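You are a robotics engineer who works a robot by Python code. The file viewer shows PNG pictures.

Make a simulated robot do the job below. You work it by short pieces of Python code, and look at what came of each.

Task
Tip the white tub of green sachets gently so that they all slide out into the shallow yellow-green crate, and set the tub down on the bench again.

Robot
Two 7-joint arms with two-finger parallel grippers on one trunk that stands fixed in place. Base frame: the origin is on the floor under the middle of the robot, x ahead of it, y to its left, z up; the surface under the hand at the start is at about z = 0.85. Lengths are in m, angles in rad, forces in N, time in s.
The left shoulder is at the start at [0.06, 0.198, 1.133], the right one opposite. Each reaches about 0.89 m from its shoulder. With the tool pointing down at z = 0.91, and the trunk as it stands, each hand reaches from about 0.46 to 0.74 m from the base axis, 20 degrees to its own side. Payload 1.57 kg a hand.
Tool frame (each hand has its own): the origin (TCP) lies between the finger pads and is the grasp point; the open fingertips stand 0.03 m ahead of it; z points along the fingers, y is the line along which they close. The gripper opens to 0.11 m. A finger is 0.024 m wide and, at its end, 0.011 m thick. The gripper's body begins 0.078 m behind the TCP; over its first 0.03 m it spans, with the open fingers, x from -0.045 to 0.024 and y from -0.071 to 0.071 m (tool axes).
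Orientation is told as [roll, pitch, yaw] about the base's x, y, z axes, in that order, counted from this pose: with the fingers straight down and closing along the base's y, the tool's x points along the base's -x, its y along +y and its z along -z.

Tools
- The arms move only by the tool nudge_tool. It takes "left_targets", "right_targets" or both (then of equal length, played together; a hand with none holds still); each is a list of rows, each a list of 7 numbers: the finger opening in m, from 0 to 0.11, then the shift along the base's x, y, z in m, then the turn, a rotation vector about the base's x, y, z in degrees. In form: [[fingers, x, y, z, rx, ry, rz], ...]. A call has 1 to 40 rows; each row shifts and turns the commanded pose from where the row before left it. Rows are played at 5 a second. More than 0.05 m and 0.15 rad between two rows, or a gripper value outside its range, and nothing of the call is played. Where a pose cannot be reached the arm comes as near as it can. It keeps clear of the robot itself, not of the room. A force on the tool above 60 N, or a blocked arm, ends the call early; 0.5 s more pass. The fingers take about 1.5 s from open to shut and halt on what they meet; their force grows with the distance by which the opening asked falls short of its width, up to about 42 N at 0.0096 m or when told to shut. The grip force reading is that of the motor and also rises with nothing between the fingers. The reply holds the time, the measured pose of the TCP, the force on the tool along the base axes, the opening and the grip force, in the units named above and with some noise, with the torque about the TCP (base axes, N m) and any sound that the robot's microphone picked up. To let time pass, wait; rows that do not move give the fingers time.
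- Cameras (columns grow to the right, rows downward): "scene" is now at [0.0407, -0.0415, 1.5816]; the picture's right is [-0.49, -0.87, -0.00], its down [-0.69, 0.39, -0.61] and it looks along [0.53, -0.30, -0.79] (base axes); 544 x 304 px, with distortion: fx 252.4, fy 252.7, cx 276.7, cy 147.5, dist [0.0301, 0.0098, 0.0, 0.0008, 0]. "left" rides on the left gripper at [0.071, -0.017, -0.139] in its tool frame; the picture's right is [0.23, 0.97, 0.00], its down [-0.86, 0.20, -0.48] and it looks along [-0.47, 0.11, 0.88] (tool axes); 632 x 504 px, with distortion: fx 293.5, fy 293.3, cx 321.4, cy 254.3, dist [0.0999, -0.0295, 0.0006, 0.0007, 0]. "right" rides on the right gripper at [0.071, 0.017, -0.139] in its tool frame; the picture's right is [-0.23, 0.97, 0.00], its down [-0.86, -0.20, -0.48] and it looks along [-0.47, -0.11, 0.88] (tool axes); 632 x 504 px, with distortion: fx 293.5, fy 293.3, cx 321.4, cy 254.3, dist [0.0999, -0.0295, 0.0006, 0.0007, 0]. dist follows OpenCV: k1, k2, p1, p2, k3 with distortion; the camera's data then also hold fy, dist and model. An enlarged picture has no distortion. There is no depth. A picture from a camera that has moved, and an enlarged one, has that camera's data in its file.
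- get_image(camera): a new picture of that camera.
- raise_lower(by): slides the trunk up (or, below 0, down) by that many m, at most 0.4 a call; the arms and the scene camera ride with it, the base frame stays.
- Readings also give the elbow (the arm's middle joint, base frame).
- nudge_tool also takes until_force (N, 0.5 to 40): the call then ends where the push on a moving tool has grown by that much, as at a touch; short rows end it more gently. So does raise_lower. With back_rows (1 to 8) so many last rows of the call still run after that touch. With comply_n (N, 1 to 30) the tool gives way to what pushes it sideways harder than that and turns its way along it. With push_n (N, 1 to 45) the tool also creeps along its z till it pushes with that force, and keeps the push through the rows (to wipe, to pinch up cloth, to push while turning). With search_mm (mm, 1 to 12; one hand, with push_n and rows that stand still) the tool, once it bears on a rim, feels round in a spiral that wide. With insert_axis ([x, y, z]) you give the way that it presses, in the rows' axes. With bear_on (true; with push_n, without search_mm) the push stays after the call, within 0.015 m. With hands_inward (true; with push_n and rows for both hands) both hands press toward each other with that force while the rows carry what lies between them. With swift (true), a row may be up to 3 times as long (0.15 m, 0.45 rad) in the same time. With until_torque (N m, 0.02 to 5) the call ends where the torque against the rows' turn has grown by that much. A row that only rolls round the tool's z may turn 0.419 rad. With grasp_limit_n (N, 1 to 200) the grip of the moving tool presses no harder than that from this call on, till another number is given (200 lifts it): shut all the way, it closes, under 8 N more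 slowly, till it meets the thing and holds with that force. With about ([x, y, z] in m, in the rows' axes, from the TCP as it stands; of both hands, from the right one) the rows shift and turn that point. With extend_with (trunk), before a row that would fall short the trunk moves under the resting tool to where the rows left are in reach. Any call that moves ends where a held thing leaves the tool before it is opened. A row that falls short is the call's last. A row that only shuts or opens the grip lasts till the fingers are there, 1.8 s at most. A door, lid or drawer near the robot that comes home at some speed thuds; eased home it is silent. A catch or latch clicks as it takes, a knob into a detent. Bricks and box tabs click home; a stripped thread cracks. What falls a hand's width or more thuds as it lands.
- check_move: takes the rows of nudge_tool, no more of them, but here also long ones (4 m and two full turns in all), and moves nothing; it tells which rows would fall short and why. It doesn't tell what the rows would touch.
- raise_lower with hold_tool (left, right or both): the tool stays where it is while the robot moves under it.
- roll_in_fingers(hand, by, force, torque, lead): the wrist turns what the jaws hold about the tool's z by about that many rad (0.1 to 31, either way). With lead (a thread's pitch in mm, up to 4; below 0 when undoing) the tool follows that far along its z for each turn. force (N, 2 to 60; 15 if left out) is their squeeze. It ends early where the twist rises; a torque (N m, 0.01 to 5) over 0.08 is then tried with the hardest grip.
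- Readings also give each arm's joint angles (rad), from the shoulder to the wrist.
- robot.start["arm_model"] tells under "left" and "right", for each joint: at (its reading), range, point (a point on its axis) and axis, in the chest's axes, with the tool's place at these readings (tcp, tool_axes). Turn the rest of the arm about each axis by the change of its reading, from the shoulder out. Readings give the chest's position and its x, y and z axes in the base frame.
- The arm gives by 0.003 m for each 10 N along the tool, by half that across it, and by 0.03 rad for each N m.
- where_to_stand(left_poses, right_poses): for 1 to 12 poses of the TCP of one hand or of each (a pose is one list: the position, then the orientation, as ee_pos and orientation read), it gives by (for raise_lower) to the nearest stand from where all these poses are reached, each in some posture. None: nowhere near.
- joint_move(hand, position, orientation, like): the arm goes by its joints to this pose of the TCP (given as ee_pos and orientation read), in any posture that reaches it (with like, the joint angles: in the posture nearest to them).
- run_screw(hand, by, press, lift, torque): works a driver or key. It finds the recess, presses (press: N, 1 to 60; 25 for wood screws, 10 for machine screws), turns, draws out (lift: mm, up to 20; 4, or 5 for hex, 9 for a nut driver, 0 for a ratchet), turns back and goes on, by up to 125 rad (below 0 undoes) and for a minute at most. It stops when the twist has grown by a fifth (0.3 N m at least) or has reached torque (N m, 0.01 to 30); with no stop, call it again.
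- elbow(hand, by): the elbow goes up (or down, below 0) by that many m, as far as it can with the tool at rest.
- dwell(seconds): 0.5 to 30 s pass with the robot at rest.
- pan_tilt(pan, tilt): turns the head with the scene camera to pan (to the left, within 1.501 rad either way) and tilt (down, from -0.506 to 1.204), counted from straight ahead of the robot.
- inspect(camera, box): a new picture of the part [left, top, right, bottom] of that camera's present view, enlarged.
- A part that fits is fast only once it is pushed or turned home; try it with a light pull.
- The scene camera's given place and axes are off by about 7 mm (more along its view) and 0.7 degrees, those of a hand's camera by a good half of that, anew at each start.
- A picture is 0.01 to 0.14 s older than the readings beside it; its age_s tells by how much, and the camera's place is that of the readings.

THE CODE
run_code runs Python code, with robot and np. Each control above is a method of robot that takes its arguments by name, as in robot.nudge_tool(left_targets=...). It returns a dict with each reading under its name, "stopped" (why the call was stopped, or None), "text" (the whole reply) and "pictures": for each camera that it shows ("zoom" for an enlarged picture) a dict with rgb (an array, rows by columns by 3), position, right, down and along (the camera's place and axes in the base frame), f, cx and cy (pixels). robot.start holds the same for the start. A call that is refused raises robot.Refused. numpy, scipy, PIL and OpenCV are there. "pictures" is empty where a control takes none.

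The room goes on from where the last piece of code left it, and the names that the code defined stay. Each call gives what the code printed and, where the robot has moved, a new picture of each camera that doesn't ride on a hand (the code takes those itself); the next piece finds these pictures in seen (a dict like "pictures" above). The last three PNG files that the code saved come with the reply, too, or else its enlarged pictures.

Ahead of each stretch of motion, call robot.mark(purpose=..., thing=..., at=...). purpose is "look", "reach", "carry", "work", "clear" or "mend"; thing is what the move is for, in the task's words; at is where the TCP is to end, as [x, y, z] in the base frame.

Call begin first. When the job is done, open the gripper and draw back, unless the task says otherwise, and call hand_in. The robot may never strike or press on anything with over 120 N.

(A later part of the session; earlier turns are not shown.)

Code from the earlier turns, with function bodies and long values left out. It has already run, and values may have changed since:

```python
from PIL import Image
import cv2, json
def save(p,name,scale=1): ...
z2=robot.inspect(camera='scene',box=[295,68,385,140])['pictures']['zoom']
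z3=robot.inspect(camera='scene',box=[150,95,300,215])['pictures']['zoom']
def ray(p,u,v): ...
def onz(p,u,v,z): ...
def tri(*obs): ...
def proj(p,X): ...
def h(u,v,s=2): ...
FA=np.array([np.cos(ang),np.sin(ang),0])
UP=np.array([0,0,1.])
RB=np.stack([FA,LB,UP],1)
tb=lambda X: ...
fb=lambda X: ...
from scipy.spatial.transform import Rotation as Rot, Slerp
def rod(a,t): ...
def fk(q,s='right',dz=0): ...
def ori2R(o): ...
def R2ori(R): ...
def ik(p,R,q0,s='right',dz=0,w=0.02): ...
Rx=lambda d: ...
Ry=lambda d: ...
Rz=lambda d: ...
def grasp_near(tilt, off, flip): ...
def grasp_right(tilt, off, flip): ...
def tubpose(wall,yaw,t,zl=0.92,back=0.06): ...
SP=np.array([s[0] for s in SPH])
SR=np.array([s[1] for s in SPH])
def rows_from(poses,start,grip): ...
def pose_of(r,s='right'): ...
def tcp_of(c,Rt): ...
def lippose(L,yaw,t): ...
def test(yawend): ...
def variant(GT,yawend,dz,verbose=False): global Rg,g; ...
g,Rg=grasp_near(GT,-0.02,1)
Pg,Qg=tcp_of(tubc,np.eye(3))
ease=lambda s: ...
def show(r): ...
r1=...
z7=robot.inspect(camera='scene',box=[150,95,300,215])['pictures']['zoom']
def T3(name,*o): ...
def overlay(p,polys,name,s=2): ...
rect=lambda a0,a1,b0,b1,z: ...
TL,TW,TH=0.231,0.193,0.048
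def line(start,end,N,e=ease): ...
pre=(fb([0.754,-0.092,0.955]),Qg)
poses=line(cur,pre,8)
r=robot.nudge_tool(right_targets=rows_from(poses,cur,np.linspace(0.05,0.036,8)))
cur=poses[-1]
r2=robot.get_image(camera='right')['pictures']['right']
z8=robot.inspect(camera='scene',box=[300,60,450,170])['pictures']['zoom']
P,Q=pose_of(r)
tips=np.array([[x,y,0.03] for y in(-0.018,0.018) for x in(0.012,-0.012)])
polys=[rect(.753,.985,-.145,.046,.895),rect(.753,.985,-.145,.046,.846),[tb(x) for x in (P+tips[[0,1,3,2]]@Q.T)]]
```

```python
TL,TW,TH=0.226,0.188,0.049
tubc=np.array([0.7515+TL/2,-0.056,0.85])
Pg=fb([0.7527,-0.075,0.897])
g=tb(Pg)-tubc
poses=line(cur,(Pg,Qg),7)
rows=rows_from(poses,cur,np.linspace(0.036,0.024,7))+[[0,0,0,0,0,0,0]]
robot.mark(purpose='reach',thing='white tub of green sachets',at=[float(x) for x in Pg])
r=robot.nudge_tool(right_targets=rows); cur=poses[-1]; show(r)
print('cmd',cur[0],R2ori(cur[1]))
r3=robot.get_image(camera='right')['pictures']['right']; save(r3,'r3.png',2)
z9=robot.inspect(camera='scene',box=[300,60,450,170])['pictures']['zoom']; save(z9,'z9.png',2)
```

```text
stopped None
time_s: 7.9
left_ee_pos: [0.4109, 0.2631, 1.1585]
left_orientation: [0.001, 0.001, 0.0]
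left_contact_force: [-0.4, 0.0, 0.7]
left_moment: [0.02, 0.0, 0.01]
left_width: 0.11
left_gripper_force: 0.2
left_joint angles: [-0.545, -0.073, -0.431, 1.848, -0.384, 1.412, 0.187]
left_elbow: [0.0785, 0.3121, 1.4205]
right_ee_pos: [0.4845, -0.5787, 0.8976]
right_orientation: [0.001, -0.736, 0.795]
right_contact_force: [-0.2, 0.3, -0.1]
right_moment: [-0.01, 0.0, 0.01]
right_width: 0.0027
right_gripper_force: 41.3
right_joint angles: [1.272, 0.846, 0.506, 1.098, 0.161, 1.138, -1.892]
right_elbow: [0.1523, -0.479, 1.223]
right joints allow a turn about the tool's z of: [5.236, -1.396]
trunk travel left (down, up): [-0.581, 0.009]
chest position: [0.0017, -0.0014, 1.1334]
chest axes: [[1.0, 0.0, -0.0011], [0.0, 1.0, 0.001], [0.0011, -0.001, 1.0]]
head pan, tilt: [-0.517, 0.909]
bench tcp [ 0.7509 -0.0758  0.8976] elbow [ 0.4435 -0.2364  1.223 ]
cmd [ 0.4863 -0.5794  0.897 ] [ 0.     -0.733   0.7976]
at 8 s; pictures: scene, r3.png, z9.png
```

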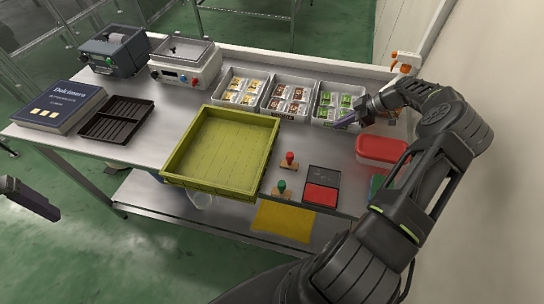

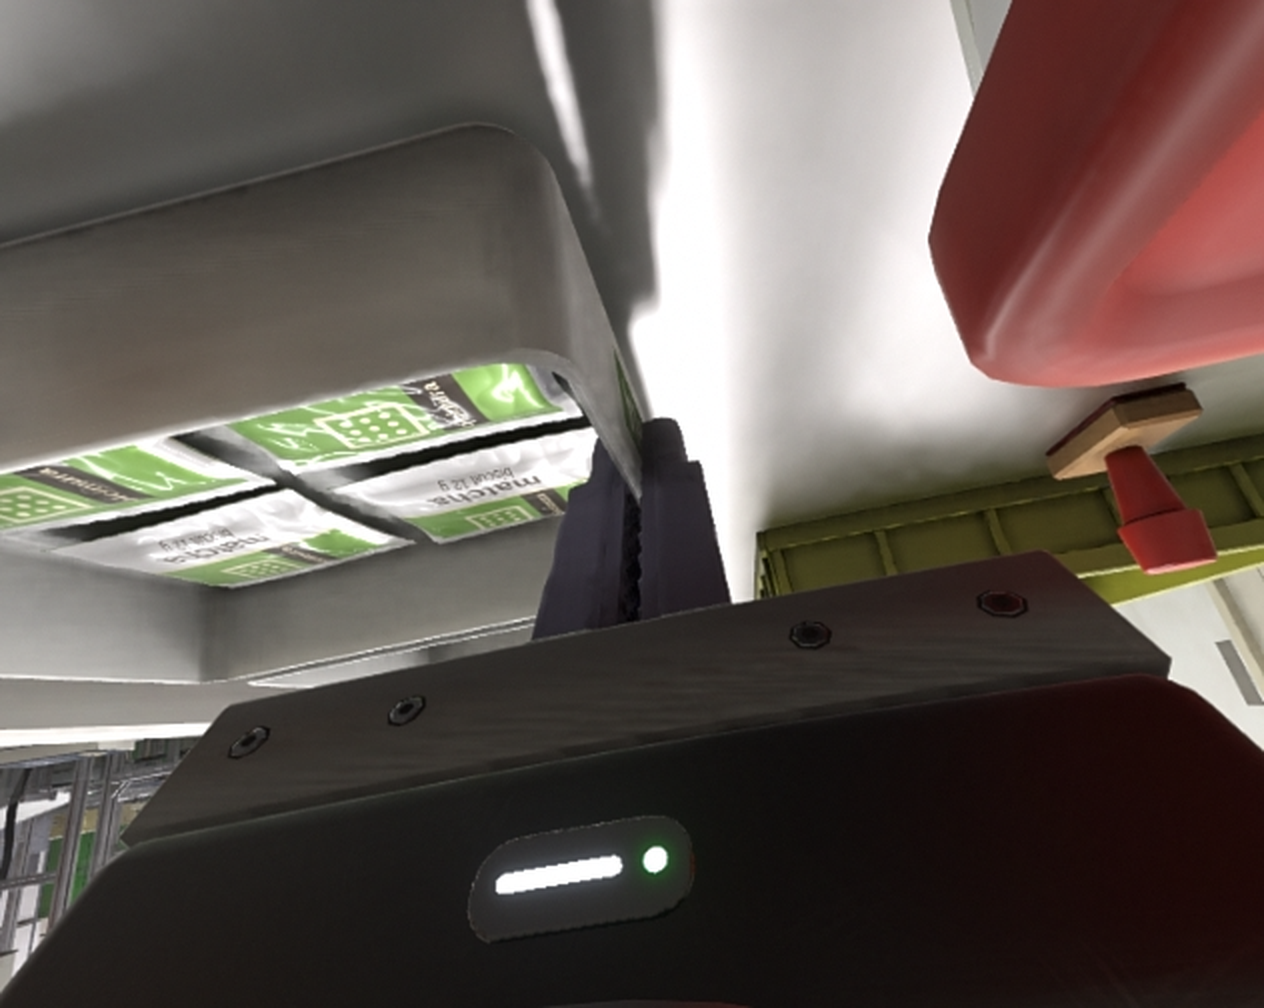

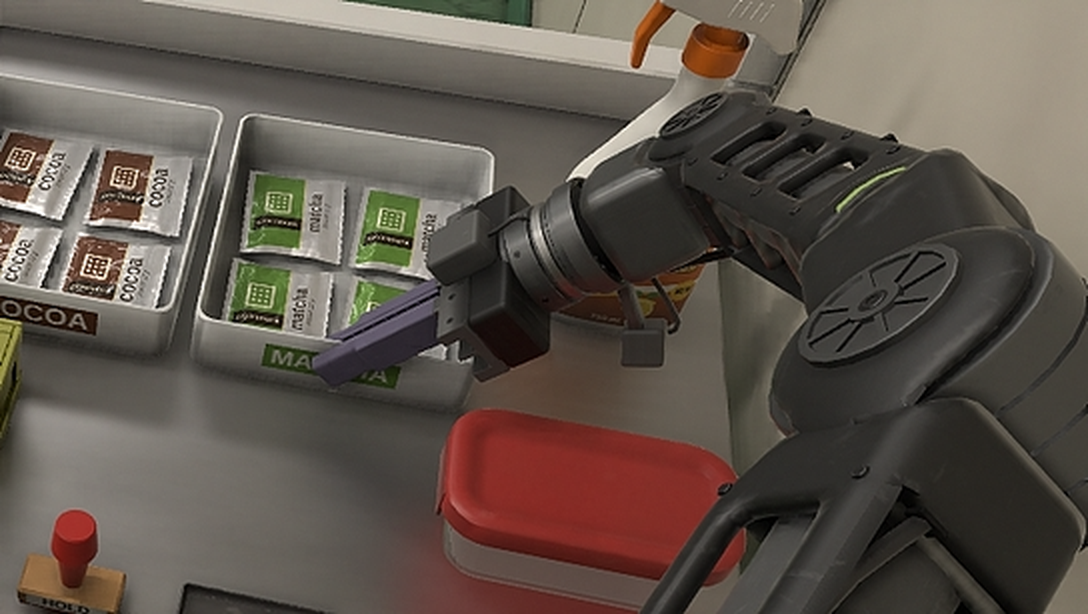

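```python
up=(Pg+UP*0.075-FA*0.004,Qg)
poses=line(cur,up,7)
robot.mark(purpose='carry',thing='white tub of green sachets',at=[float(x) for x in fb([0.51,0.19,0.985])])
r=robot.nudge_tool(right_targets=rows_from(poses,cur,0)); cur=poses[-1]; show(r)
print('cmd',cur[0],R2ori(cur[1]))
r4=robot.get_image(camera='right')['pictures']['right']
def tubpolys(r):
    P,Q=pose_of(r); Rt=RB.T@Q@Rg.T; c=tb(P)-Rt@g
    return [[c+Rt@np.array(v) for v in rect(-TL/2,TL/2,-TW/2,TW/2,z)] for z in (0,TH)]
cratepoly=rect(.377,.703,.145,.454,.91)
overlay(r4,tubpolys(r)+[cratepoly],'o1.png')
z10=robot.inspect(camera='scene',box=[270,40,450,170])['pictures']['zoom']; overlay(z10,tubpolys(r),'o2.png')
```

```text
stopped stopped in row 7 (right hand): the held thing left the tool; the commanded pose is now the measured one
time_s: 9.8
left_ee_pos: [0.4109, 0.2631, 1.1585]
left_orientation: [0.001, 0.001, 0.0]
left_contact_force: [-0.2, -0.3, -0.2]
left_moment: [-0.02, -0.01, -0.05]
left_width: 0.11
left_gripper_force: 0.0
left_joint angles: [-0.545, -0.073, -0.431, 1.848, -0.384, 1.412, 0.187]
left_elbow: [0.0785, 0.3121, 1.4205]
right_ee_pos: [0.482, -0.5752, 0.9728]
right_orientation: [-0.002, -0.734, 0.798]
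right_contact_force: [-0.3, 0.6, 0.0]
right_moment: [0.0, 0.04, 0.03]
right_width: 0.0
right_gripper_force: 32.1
right_joint angles: [1.281, 0.698, 0.529, 1.14, 0.19, 1.218, -1.826]
right_elbow: [0.1411, -0.4644, 1.2652]
right joints allow a turn about the tool's z of: [5.061, -1.571]
trunk travel left (down, up): [-0.582, 0.008]
chest position: [0.0017, -0.0013, 1.1334]
chest axes: [[1.0, 0.0, -0.0011], [0.0, 1.0, 0.001], [0.0011, -0.001, 1.0]]
head pan, tilt: [-0.517, 0.909]
stopped in row 7 (right hand): the held thing left the tool; the commanded pose is now the measured one
bench tcp [ 0.7467 -0.075   0.9728] elbow [ 0.4253 -0.2338  1.2652]
cmd [ 0.4835 -0.5766  0.972 ] [ 0.     -0.733   0.7976]
at 10 s; pictures: scene, o1.png, o2.png
```

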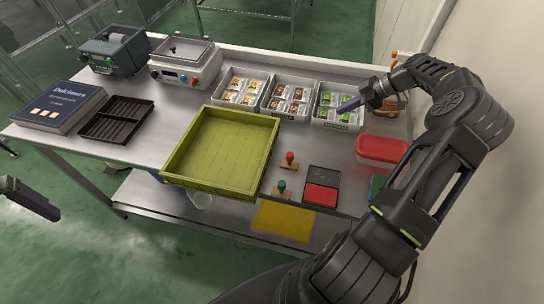

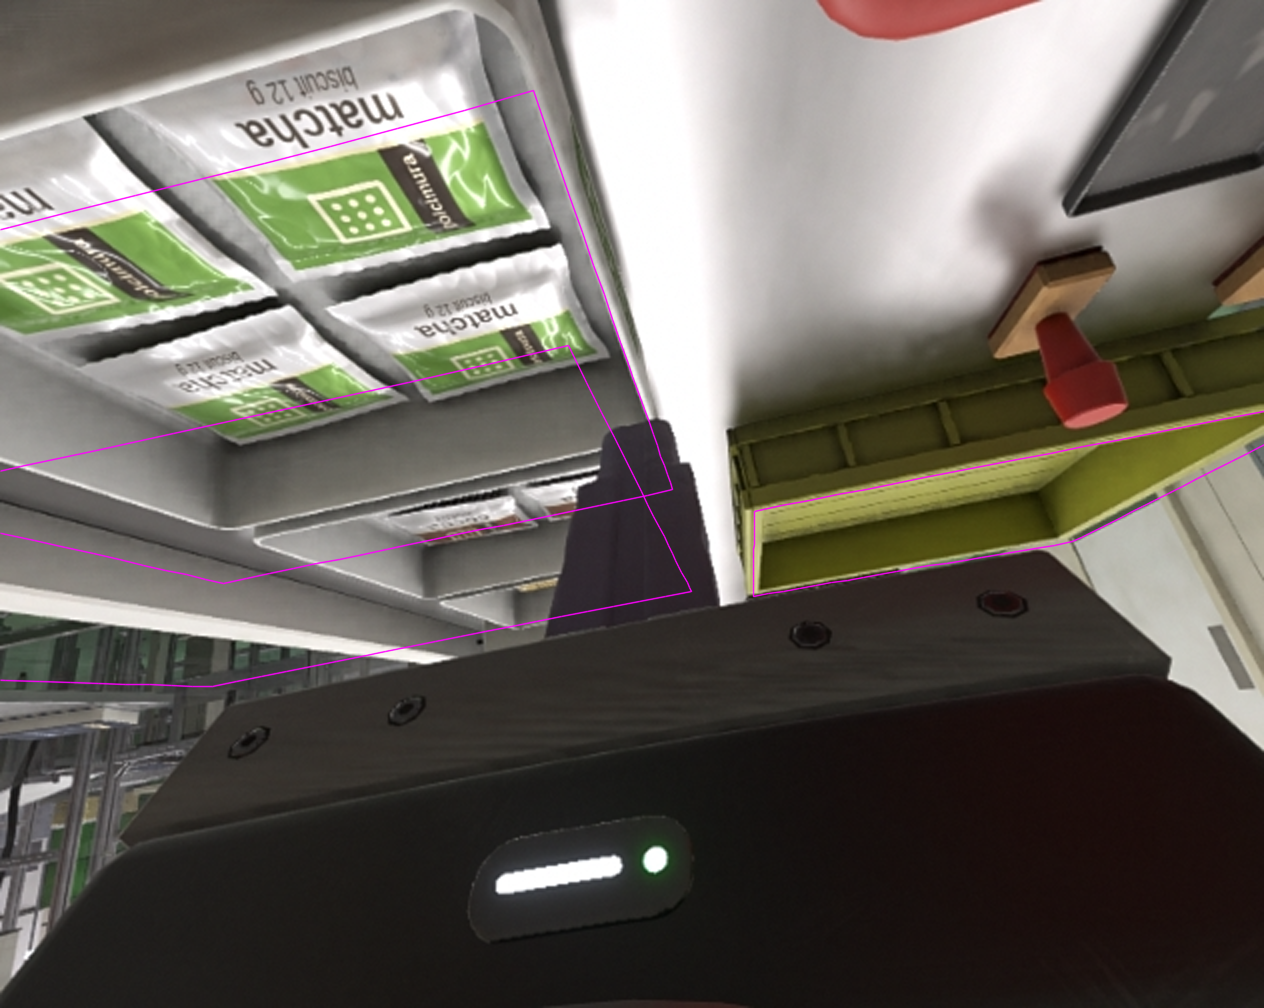

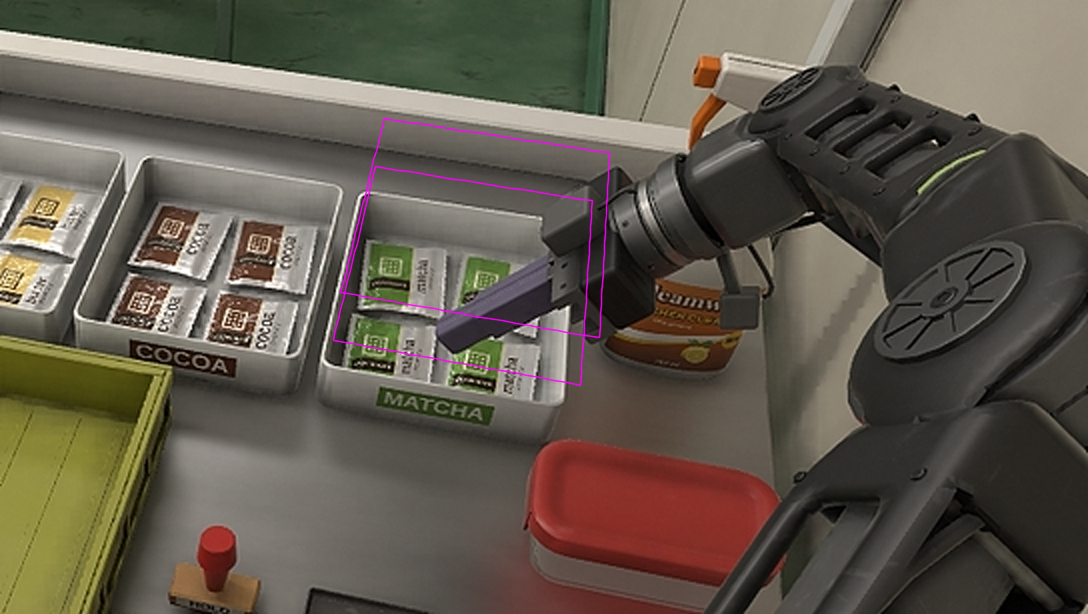

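```python
cur=pose_of(r)
z11=robot.inspect(camera='scene',box=[300,60,450,170])['pictures']['zoom']
ims=[cv2.resize(np.asarray(z['rgb'])[45:220,80:270],None,fx=3,fy=3,interpolation=cv2.INTER_CUBIC) for z in (z8,z9,z11)]
Image.fromarray(np.hstack(ims)).save('cmp.png')
polys=[rect(.753,.985,-.145,.046,.895),rect(.753,.985,-.145,.046,.846)]
overlay(r4,polys,'o1.png')
ims=[cv2.resize(np.asarray(z['rgb'])[170:330,250:400],None,fx=4,fy=4,interpolation=cv2.INTER_CUBIC) for z in (r3,r4)]
Image.fromarray((255*(np.hstack(ims)/255.)**0.55).astype(np.uint8)).save('cmp2.png')
G=lambda z: cv2.cvtColor(np.asarray(z['rgb']),cv2.COLOR_RGB2GRAY)
pts=np.array([[140,102],[130,148],[195,190],[124,59],[100,155],[30,160]],np.float32)
for a,b in((z8,z9),(z8,z11)):
    n,st,e=cv2.calcOpticalFlowPyrLK(G(a),G(b),pts,None,winSize=(13,13),maxLevel=1); print((n-pts).round(2).tolist())
```

```text
[[-0.949999988079071, -0.5600000023841858], [-0.4099999964237213, -0.41999998688697815], [62.790000915527344, -82.16999816894531], [-1.3799999952316284, -0.36000001430511475], [0.05000000074505806, -0.11999999731779099], [0.07000000029802322, -0.009999999776482582]]
[[-0.5899999737739563, 0.5099999904632568], [-0.03999999910593033, 0.5600000023841858], [0.6399999856948853, 0.6499999761581421], [-1.0299999713897705, 0.6299999952316284], [0.36000001430511475, 1.2100000381469727], [0.10000000149011612, -0.009999999776482582]]
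at 10 s; pictures: cmp.png, o1.png, cmp2.png
```

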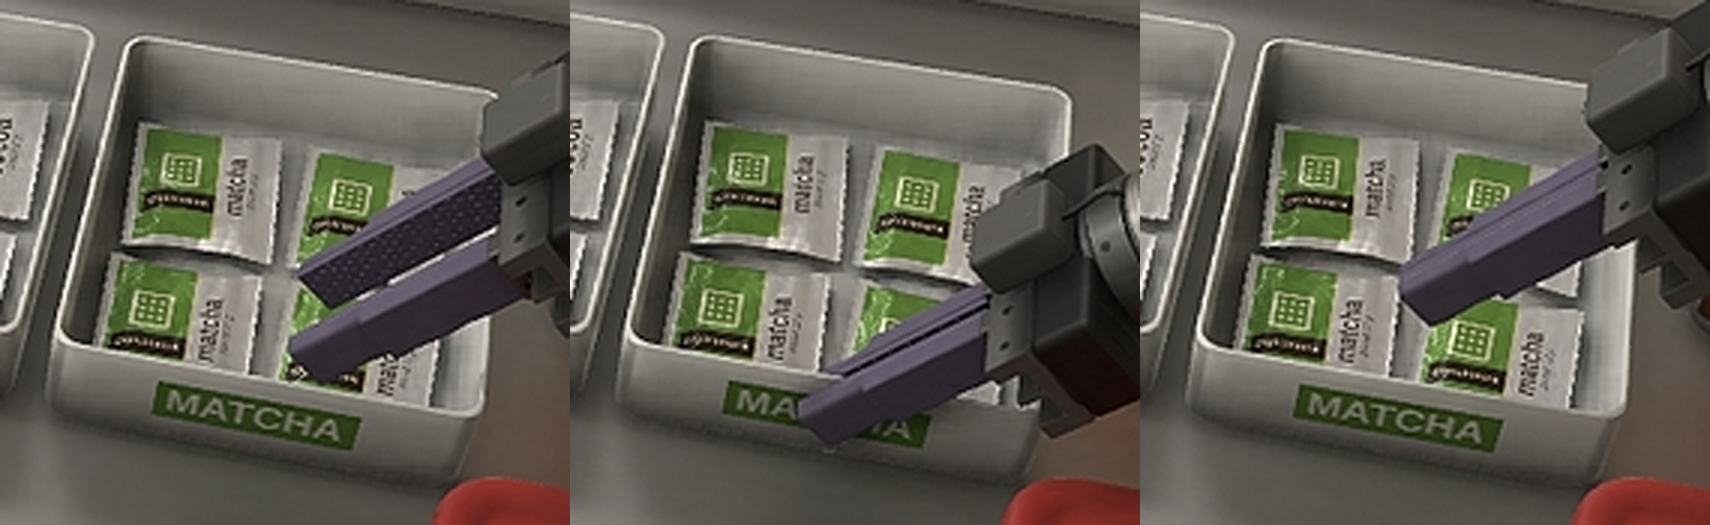

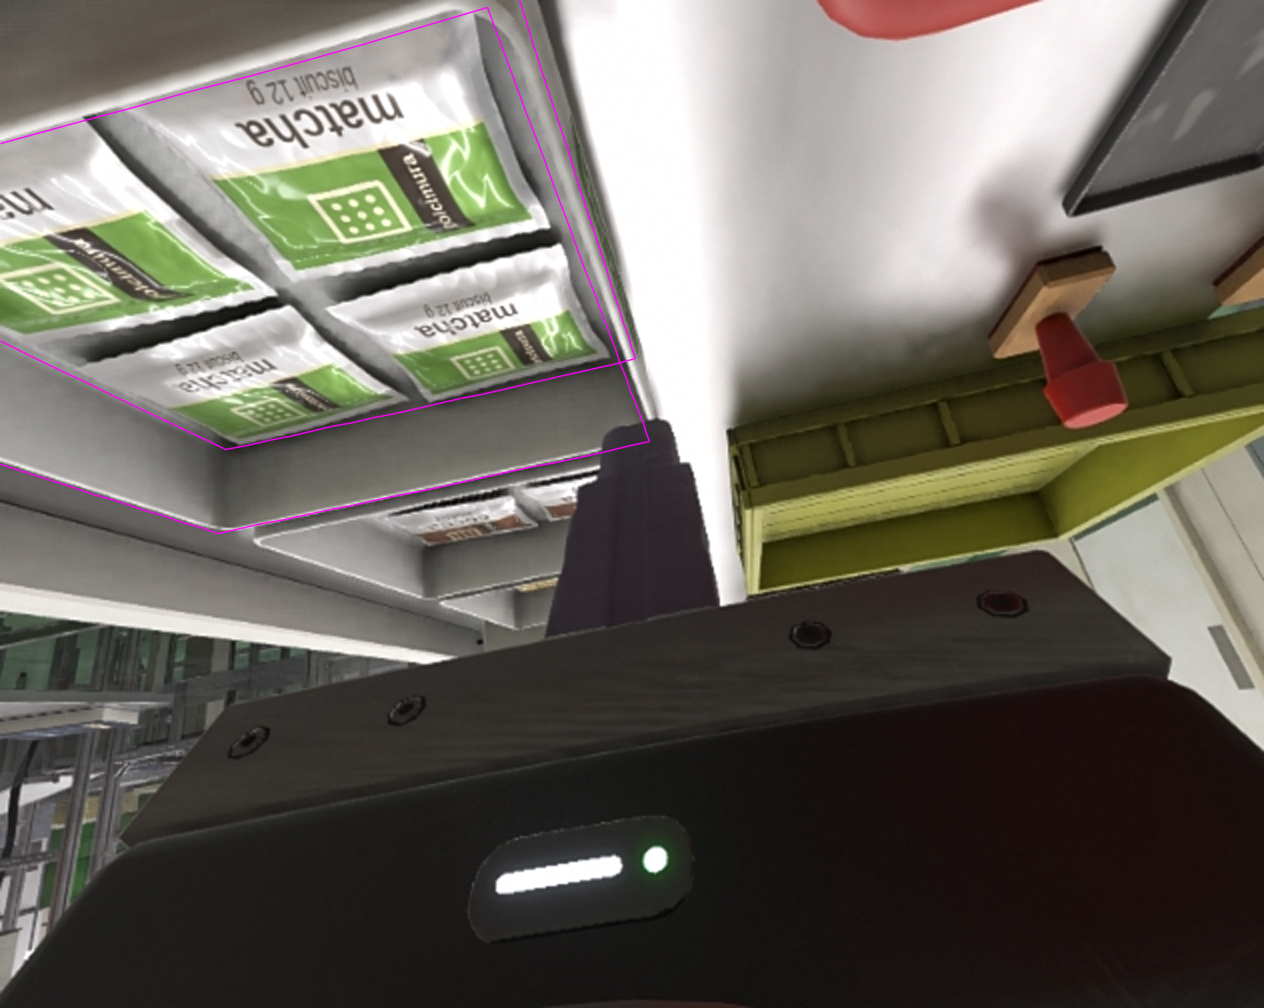

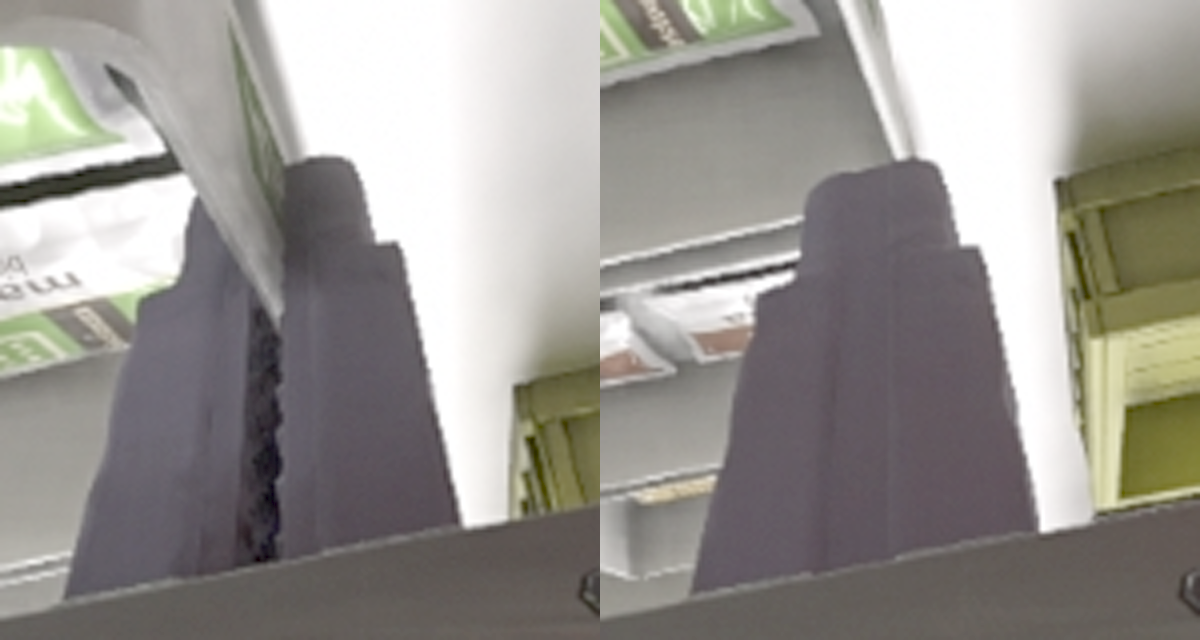

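```python
print('sachet edge',[tb(onz(r4,*h(*q),0.858)).round(4) for q in [(478,30),(489,105),(548,224),(562,243),(575,305),(609,356)]])
print('rim',[tb(onz(r4,*h(*q),0.899)).round(4) for q in [(532,75),(575,200),(615,315),(648,410)]])
for nm,b,c,d in [('logo NR',(384,290),(411,292),(375,425)),('logo NL',(488,391),(511,413),(499,517)),('logo FL',(357,451),(303,459),(262,571)),('rim NR',(394,139),(566,139),(562,338)),('rim FL',(340,543),(254,573),(207,684)),('stamp',(978,340),(1103,458),(1180,564))]:
    T3(nm,(r1,*h(*b)),(r2,*h(*c)),(r3,*h(*d)))
T3('crate bottom FR',(r3,*h(757,533)),(r4,*h(728,431)))
T3('stamp base',(r3,*h(1185,385)),(r4,*h(1101,247)),(r2,*h(1108,298)),(r1,*h(955,214)))
zz=robot.inspect(camera='right',box=[200,0,380,230])['pictures']['zoom']; save(zz,'zz.png',2)
```

```text
sachet edge [array([ 0.7635, -0.1203,  0.858 ]), array([ 0.7684, -0.103 ,  0.858 ]), array([ 0.7659, -0.0606,  0.858 ]), array([ 0.7638, -0.0512,  0.858 ]), array([ 0.7686, -0.0183,  0.858 ]), array([0.7632, 0.0216, 0.858 ])]
rim [array([ 0.7486, -0.1344,  0.899 ]), array([ 0.7485, -0.1041,  0.899 ]), array([ 0.7483, -0.0581,  0.899 ]), array([0.748 , 0.0078, 0.899 ])]
logo NR [ 0.8203 -0.0858  0.8639] [0.0012, 0.0006, 0.0018]
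logo NL [0.821  0.0003 0.8635] [0.0017, 0.0002, 0.0018]
logo FL [ 0.9237 -0.0023  0.866 ] [0.0022, 0.0003, 0.0024]
rim NR [ 0.7508 -0.1494  0.8989] [0.0011, 0.0007, 0.0017]
rim FL [0.9783 0.037  0.9009] [0.0007, 0.0019, 0.0015]
stamp [0.547  0.0738 0.9195] [0.0005, 0.001, 0.0014]
crate bottom FR [0.7078 0.1466 0.8503] [0.0001, 0.0001]
stamp base [0.5317 0.0477 0.8492] [0.0008, 0.0013, 0.0007, 0.0007]
at 10 s; pictures: zz.png
```

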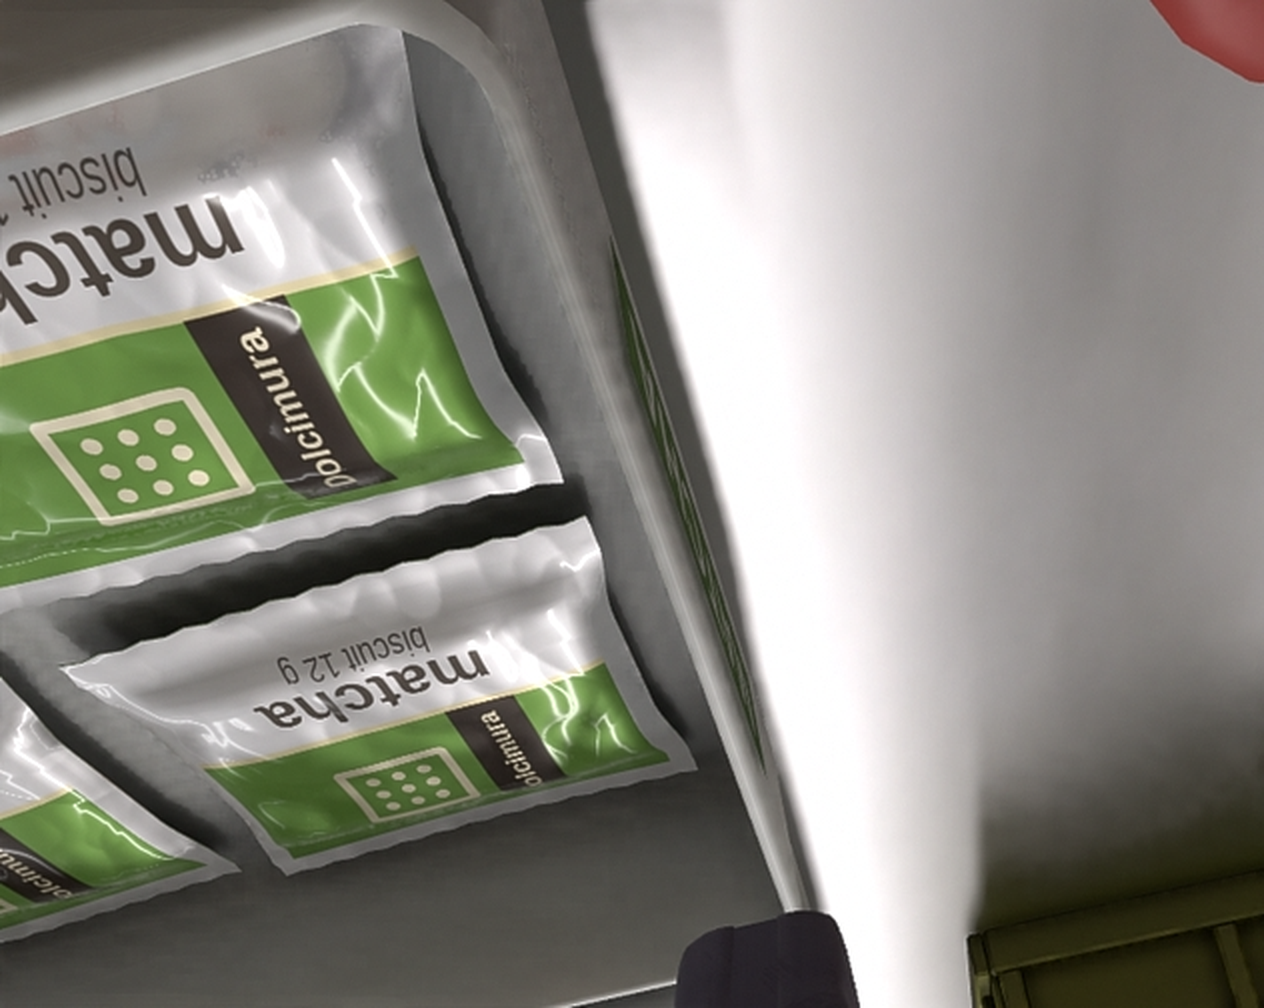

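```python
TH=0.05
tubc=np.array([0.747+TL/2,-0.056,0.85])
Pg=fb([0.7475,-0.063,0.8865]); g=tb(Pg)-tubc
poses=line(cur,(Pg,Qg),12,e=lambda s: ease(s**1.25))
grip=[0.02]*9+[0.016,0.013,0.013]
rows=rows_from(poses,cur,grip)+[[0,0,0,0,0,0,0]]*3
robot.mark(purpose='mend',thing='white tub of green sachets',at=[float(x) for x in Pg])
r=robot.nudge_tool(right_targets=rows); cur=poses[-1]
def show(r):
    print('stopped',r['stopped'])
    print('\n'.join(l for l in r['text'].splitlines() if not l.startswith(('left','chest','head','trunk'))))
    print('bench tcp',tb(r['right_ee_pos']),'elbow',tb(r['right_elbow']),'F',tb(r['right_contact_force']),'M',tb(r['right_moment']))
show(r)
r5=robot.get_image(camera='right')['pictures']['right']; overlay(r5,tubpolys(r),'o1.png')
if r['stopped'] is None and 0.001<r['right_width']<0.005 and np.linalg.norm(r['right_contact_force'])<4:
    poses=line(cur,(Pg+UP*0.014,Qg),4)
    robot.mark(purpose='carry',thing='white tub of green sachets',at=[float(x) for x in fb([0.51,0.19,0.985])])
    r=robot.nudge_tool(right_targets=rows_from(poses,cur,0)+[[0,0,0,0,0,0,0]]*3); cur=poses[-1]; show(r)
    r6=robot.get_image(camera='right')['pictures']['right']; overlay(r6,tubpolys(r),'o2.png')
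```

```text
stopped None
time_s: 13.7
right_ee_pos: [0.4912, -0.5674, 0.8861]
right_orientation: [-0.002, -0.732, 0.797]
right_contact_force: [-0.7, -0.5, 2.0]
right_mean force: [-0.04, 0.4, 1.23]
right_moment: [0.09, 0.02, -0.01]
right_width: 0.0024
right_gripper_force: 42.0
right_joint angles: [1.258, 0.855, 0.499, 1.124, 0.162, 1.098, -1.895]
right_elbow: [0.1548, -0.4838, 1.2222]
right joints allow a turn about the tool's z of: [5.236, -1.571]
bench tcp [ 0.7478 -0.063   0.8861] elbow [ 0.4487 -0.2381  1.2222] F [-0.1518 -0.8467  2.    ] M [ 0.0504  0.0772 -0.01  ]
stopped None
time_s: 15.2
right_ee_pos: [0.4916, -0.5673, 0.8994]
right_orientation: [0.003, -0.732, 0.795]
right_contact_force: [0.7, -0.1, -1.9]
right_mean force: [-0.05, -0.08, -1.26]
right_moment: [0.11, 0.14, 0.01]
right_width: 0.0024
right_gripper_force: 42.0
right_joint angles: [1.258, 0.827, 0.503, 1.134, 0.168, 1.114, -1.878]
right_elbow: [0.1543, -0.4783, 1.2279]
right joints allow a turn about the tool's z of: [5.236, -1.571]
bench tcp [ 0.748  -0.0627  0.8994] elbow [ 0.4445 -0.2346  1.2279] F [ 0.5708  0.4173 -1.9   ] M [-0.0191  0.177   0.01  ]
at 15 s; pictures: scene, o1.png, o2.png
```

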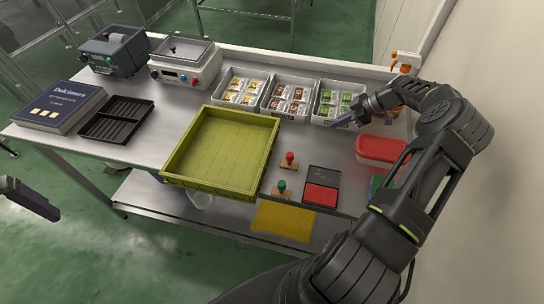

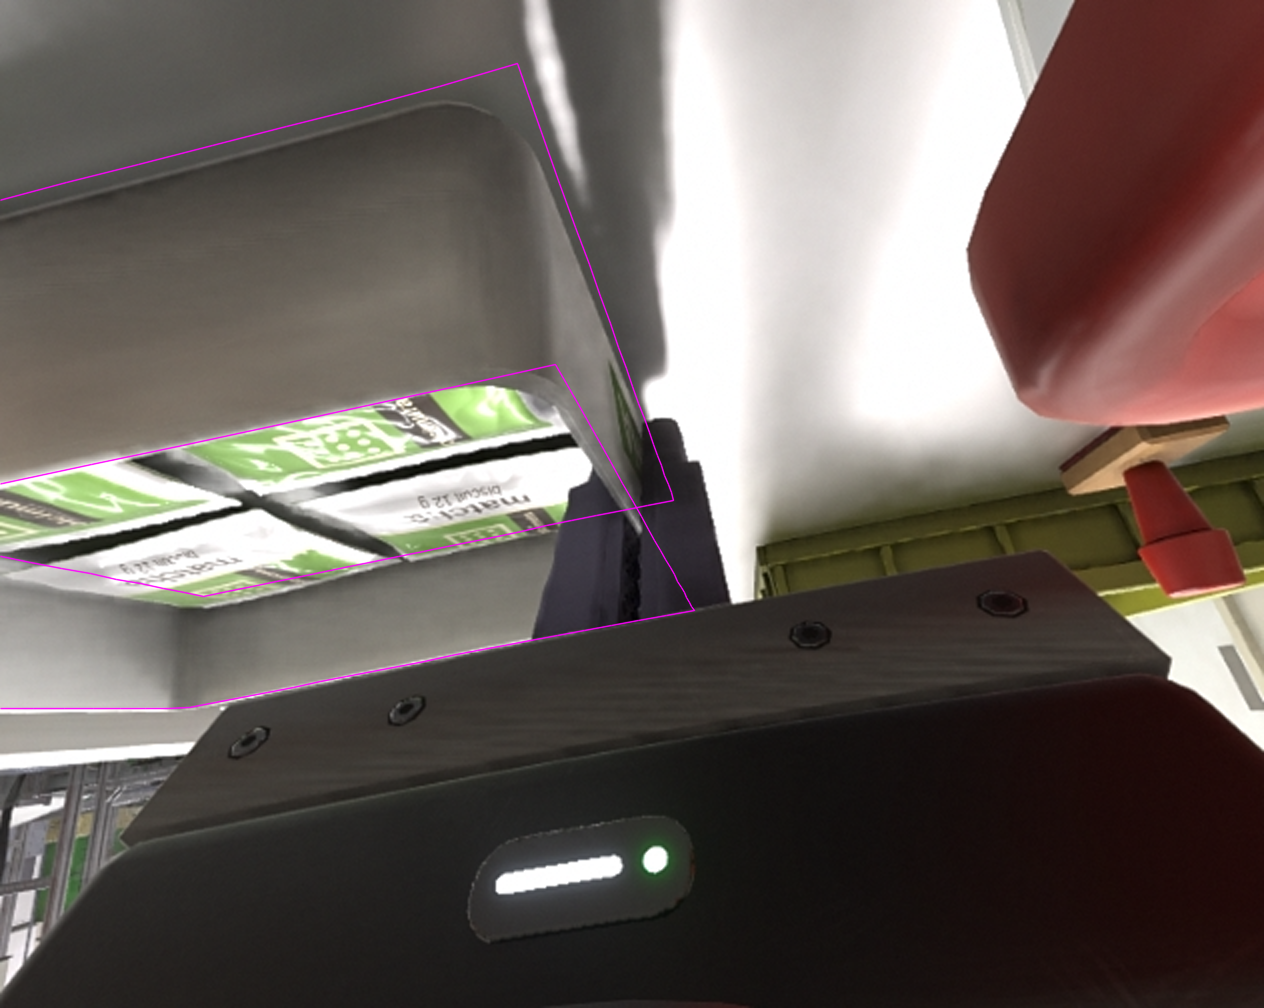

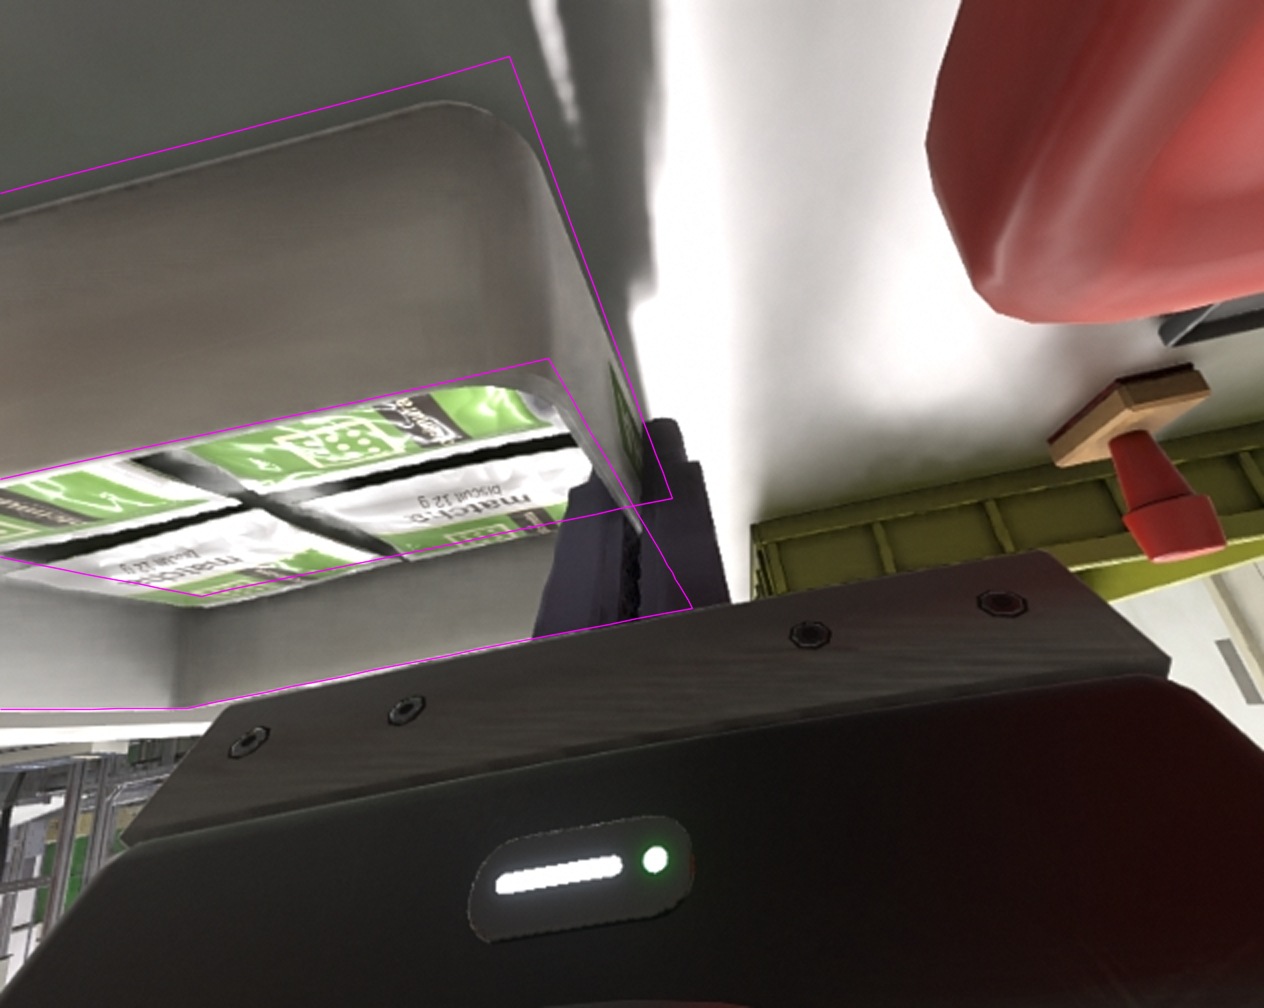

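```python
from scipy.interpolate import PchipInterpolator
tp=np.array([[222,51],[262,70],[255,193],[309,195],[90,352]],np.float32)
def slip(p):
    a=cv2.createCLAHE(3,(8,8)); n,st,e=cv2.calcOpticalFlowPyrLK(a.apply(G(r5)),a.apply(G(p)),tp,None,winSize=(21,21),maxLevel=1); return (n-tp).round(1)
print(slip(r6).tolist())
def onplane(p,u,v,ax,val):
    o,d=ray(p,u,v); o=tb(o); d=tb(d); return o+d*(val-o[ax])/d[ax]
print('inner floor NL',[onplane(p,*h(*q),1,0.444).round(3) for p,q in[(r1,(1095,470)),(r2,(1049,507)),(r4,(1037,492))]])
print('rim NL',[onplane(p,*h(*q),1,0.456).round(3) for p,q in[(r1,(1137,514)),(r4,(1067,541))]])
print('rim right',[onplane(p,*h(*q),1,0.146).round(3) for p,q in[(r4,(742,505))]])
print('scene inner rim',[tb(onz(z7,*h(*q),0.905)).round(3) for q in [(443,61),(806,124),(673,492),(232,391)]])
print('scene floor FL',onplane(z7,*h(455,110),0,0.693))
def epose(E,yaw,t):
    R=Rz(yaw)@Rx(-t); return np.array(E)-R@np.array([0,TW/2,0]),R
def Eof(c,yaw): return np.array(c)+Rz(yaw)@np.array([0,TW/2,0])
K=np.array([[0,*Eof(tubc+UP*0.08,0),0,0],
 [8,*Eof((0.75,0.10,0.94),24),24,0],
 [16,*Eof((0.605,0.275,0.936),52),52,0],
 [22,0.53,0.32,0.93,70,24],
 [28,0.57,0.303,0.923,86,48],
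 [35,0.625,0.30,0.905,90,70]])
def spline(K,N,ramp=3):
    f=PchipInterpolator(K[:,0],K[:,1:])
    v=np.minimum(1,np.minimum((np.arange(N)+0.6)/ramp,(N-np.arange(N)-0.4)/ramp)); s=np.cumsum(v)/v.sum()
    return f(K[0,0]+s*(K[-1,0]-K[0,0]))
def toposes(S): return [tcp_of(*epose(k[:3],k[3],k[4])) for k in S]
def audit(S,q,step=3):
    for i,(k,(P,Q)) in enumerate(zip(S,toposes(S))):
        q,ep,er,pts=ik(P,Q,q)
        if i%step==0 or i==len(S)-1: print(i,k.round(3),tb(P).round(3),q.round(2),'err %.3f'%(ep+er),'low %.3f'%((P+SP@Q.T)[:,2]-SR).min())
    return q
S1=spline(K,38); q=audit(S1,np.array(r['right_joint angles']))
rows=np.array(rows_from(toposes(S1),(Pg+UP*0.08,Qg),0)); print(np.linalg.norm(rows[:,1:4],axis=1).max(),np.linalg.norm(rows[:,4:],axis=1).max())
print(robot.check_move(right_targets=rows_from([(Pg+UP*0.08,Qg)]+toposes(S1),cur,0))['text'])
```

```text
[[17.899999618530273, -4.400000095367432], [56.70000076293945, 61.0], [-0.30000001192092896, 0.20000000298023224], [-1.600000023841858, -5.0], [-0.30000001192092896, -0.4000000059604645]]
inner floor NL [array([0.396, 0.444, 0.859]), array([0.388, 0.444, 0.854]), array([0.394, 0.444, 0.855])]
rim NL [array([0.385, 0.456, 0.911]), array([0.38 , 0.456, 0.908])]
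rim right [array([0.71 , 0.146, 0.904])]
scene inner rim [array([0.689, 0.45 , 0.905]), array([0.695, 0.168, 0.905]), array([0.387, 0.168, 0.905]), array([0.384, 0.452, 0.905])]
scene floor FL [0.693  0.4558 0.8476]
0 [0.857 0.042 0.93  0.548 0.   ] [ 0.745 -0.06   0.967] [ 1.25  0.71  0.52  1.15  0.18  1.19 -1.82] err 0.000 low 0.996
3 [0.816 0.086 0.935 7.329 0.   ] [ 0.717 -0.029  0.971] [ 1.23  0.67  0.55  1.25  0.16  1.19 -1.86] err 0.000 low 1.001
6 [ 0.76   0.141  0.939 16.304  0.   ] [0.68  0.012 0.975] [ 1.19  0.63  0.58  1.35  0.13  1.2  -1.9 ] err 0.000 low 1.005
9 [ 0.7    0.197  0.94  25.81   0.   ] [0.642 0.057 0.976] [ 1.12  0.62  0.6   1.43  0.09  1.2  -1.93] err 0.000 low 1.006
12 [ 0.615  0.267  0.939 36.318  0.   ] [0.584 0.119 0.975] [ 1.02  0.6   0.64  1.56  0.04  1.16 -1.92] err 0.000 low 1.005
15 [ 0.543  0.324  0.937 47.026  0.   ] [0.54  0.173 0.974] [ 0.88  0.66  0.66  1.57 -0.03  1.17 -1.9 ] err 0.000 low 1.003
18 [ 0.531  0.332  0.935 56.734  2.625] [0.552 0.183 0.976] [ 0.75  0.74  0.61  1.4  -0.12  1.32 -1.95] err 0.000 low 1.012
21 [ 0.53   0.324  0.932 65.661 16.785] [0.562 0.186 0.996] [ 0.55  0.65  0.48  1.39 -0.25  1.34 -1.97] err 0.000 low 1.051
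24 [ 0.534  0.316  0.928 74.503 29.991] [0.571 0.189 1.011] [ 0.38  0.57  0.36  1.44 -0.38  1.28 -2.01] err 0.000 low 1.077
27 [ 0.557  0.306  0.925 83.368 42.196] [0.594 0.188 1.02 ] [ 0.29  0.51  0.31  1.5  -0.54  1.19 -2.06] err 0.000 low 1.093
30 [ 0.581  0.302  0.92  87.301 52.959] [0.607 0.188 1.023] [ 0.24  0.45  0.28  1.62 -0.71  1.06 -1.99] err 0.000 low 1.086
33 [ 0.604  0.3    0.913 89.343 62.583] [0.616 0.188 1.019] [ 0.18  0.41  0.24  1.75 -0.91  0.93 -1.84] err 0.000 low 1.072
36 [ 0.623  0.3    0.906 89.996 69.464] [0.625 0.188 1.013] [ 0.14  0.4   0.19  1.83 -1.09  0.86 -1.68] err 0.000 low 1.057
37 [ 0.625  0.3    0.905 90.    70.   ] [0.625 0.187 1.012] [ 0.14  0.4   0.19  1.84 -1.1   0.85 -1.67] err 0.000 low 1.055
0.030112226983039805 6.025228883079772
every row is in reach
at 15 s; pictures: scene
```

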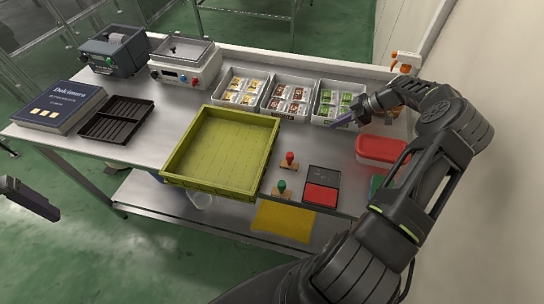

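```python
poses=line(cur,(Pg+UP*0.08,Qg),8)
r=robot.nudge_tool(right_targets=rows_from(poses,cur,0)); cur=poses[-1]; show(r)
r7=robot.get_image(camera='right')['pictures']['right']; overlay(r7,tubpolys(r),'o1.png')
tp=np.array([[255,193],[90,352],[168,220],[127,250]],np.float32)
print(slip(r7).tolist())
```

```text
stopped None
time_s: 17.1
right_ee_pos: [0.4918, -0.5673, 0.9652]
right_orientation: [0.003, -0.732, 0.795]
right_contact_force: [-0.5, 0.3, -1.7]
right_moment: [0.09, 0.11, 0.02]
right_width: 0.0024
right_gripper_force: 41.6
right_joint angles: [1.258, 0.705, 0.52, 1.152, 0.19, 1.194, -1.817]
right_elbow: [0.1452, -0.4655, 1.2646]
right joints allow a turn about the tool's z of: [5.061, -1.571]
bench tcp [ 0.7482 -0.0625  0.9652] elbow [ 0.429  -0.2317  1.2646] F [-0.5674 -0.1345 -1.7   ] M [-0.0124  0.1416  0.02  ]
[[-0.5, 0.4000000059604645], [-59.900001525878906, 57.29999923706055], [-0.20000000298023224, -0.20000000298023224], [0.0, -0.30000001192092896]]
at 17 s; pictures: scene, o1.png
```

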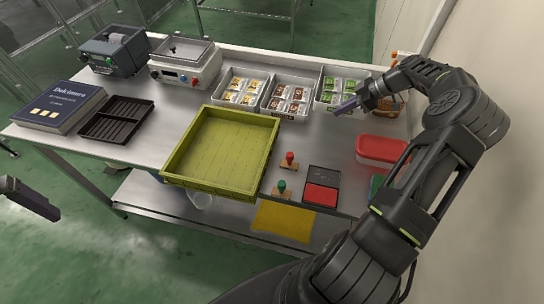

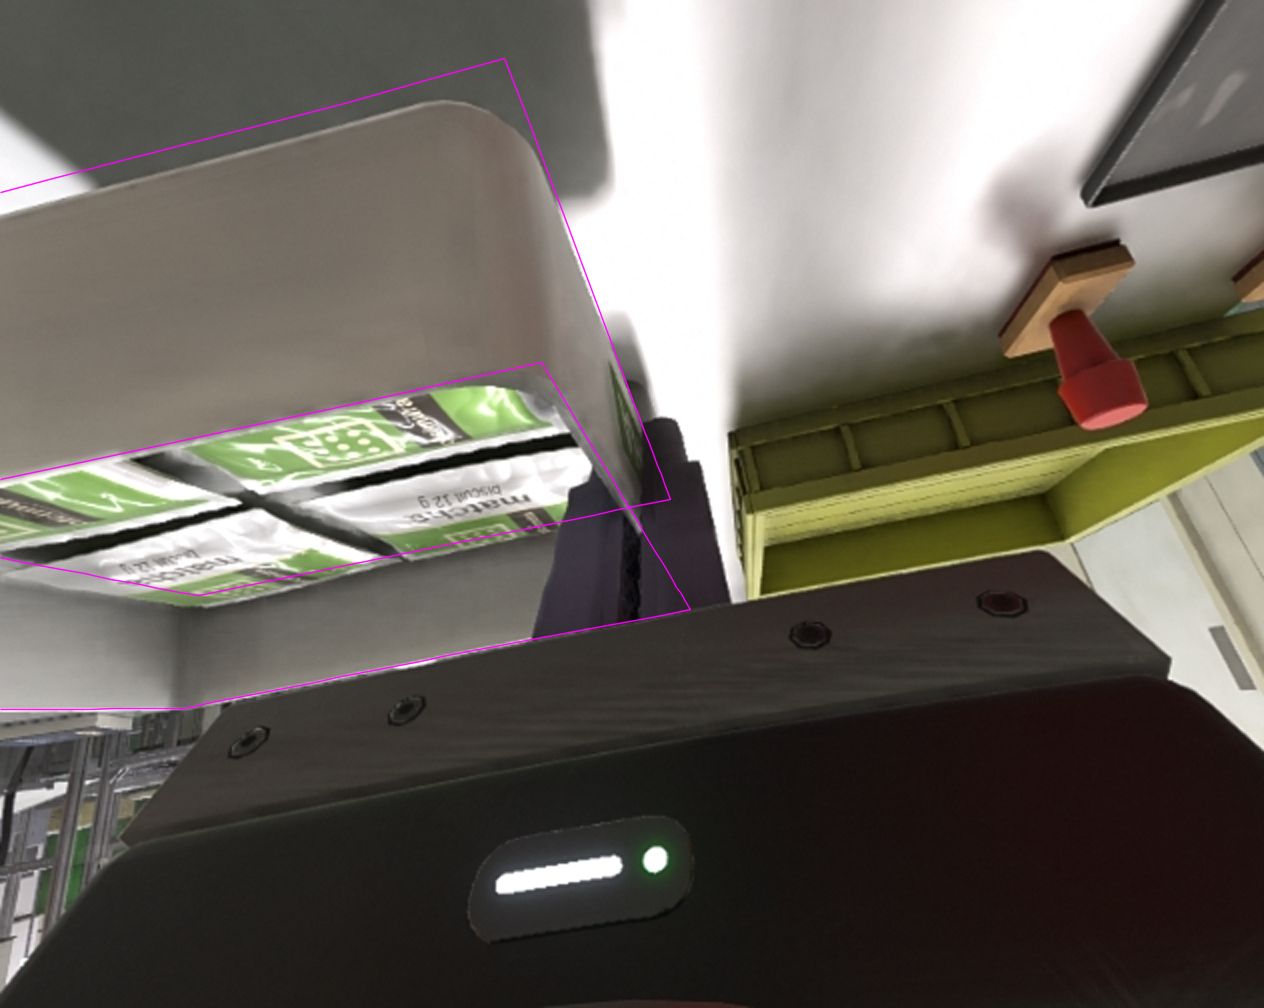

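```python
Sc=spline(K[:3],20,ramp=4); poses=toposes(Sc)
robot.mark(purpose='carry',thing='white tub of green sachets',at=[float(x) for x in poses[-1][0]])
r=robot.nudge_tool(right_targets=rows_from(poses,cur,0)); cur=poses[-1]; show(r)
r8=robot.get_image(camera='right')['pictures']['right']; sp=slip(r8); print(sp.tolist())
if r['stopped'] is None and np.abs(sp[[2,3]]).max()<2.5 and np.linalg.norm(pose_of(r)[0]-cur[0])<0.006:
    St=spline(K[2:],20,ramp=3); poses=toposes(St)
    robot.mark(purpose='work',thing='white tub of green sachets',at=[float(x) for x in poses[-1][0]])
    r=robot.nudge_tool(right_targets=rows_from(poses,cur,0)); cur=poses[-1]; show(r)
    print('cmd',cur[0],R2ori(cur[1]))
    r8=robot.get_image(camera='right')['pictures']['right']
cratein=[rect(.392,.696,.159,.443,.907),rect(.392,.696,.159,.443,.855)]
overlay(r8,tubpolys(r)+cratein,'o1.png')
z12=robot.inspect(camera='scene',box=[150,75,320,215])['pictures']['zoom']; overlay(z12,tubpolys(r)+cratein,'o2.png')
```

```text
stopped None
time_s: 21.7
right_ee_pos: [0.5153, -0.2447, 0.9743]
right_orientation: [-0.002, -0.737, 1.701]
right_contact_force: [0.9, 0.2, -2.7]
right_moment: [0.0, 0.2, 0.0]
right_width: 0.0024
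right_gripper_force: 41.8
right_joint angles: [0.822, 0.698, 0.639, 1.504, -0.054, 1.239, -1.929]
right_elbow: [0.2246, -0.4088, 1.2894]
right joints allow a turn about the tool's z of: [5.411, -1.396]
bench tcp [0.5397 0.1848 0.9743] elbow [ 0.4463 -0.1357  1.2894] F [ 0.5044  0.7717 -2.7   ] M [-0.1397  0.1431  0.    ]
[[-13.100000381469727, -1.7999999523162842], [-5.5, 0.10000000149011612], [-0.6000000238418579, -0.20000000298023224], [0.10000000149011612, -0.30000001192092896]]
stopped None
time_s: 26.1
right_ee_pos: [0.5783, -0.3007, 1.0132]
right_orientation: [-0.003, 0.488, 2.367]
right_contact_force: [-0.1, 0.7, -1.9]
right_moment: [-0.15, 0.12, 0.0]
right_width: 0.0024
right_gripper_force: 41.9
right_joint angles: [0.33, 0.407, 0.421, 1.85, -1.185, 0.916, -1.625]
right_elbow: [0.2094, -0.3224, 1.3772]
right joints allow a turn about the tool's z of: [4.712, -1.396]
bench tcp [0.6239 0.1887 1.0132] elbow [ 0.375  -0.0845  1.3772] F [-0.5605  0.4311 -1.9   ] M [-0.1912 -0.0189  0.    ]
cmd [ 0.5784 -0.3025  1.0124] [-0.      0.4887  2.3684]
at 26 s; pictures: scene, o1.png, o2.png
```

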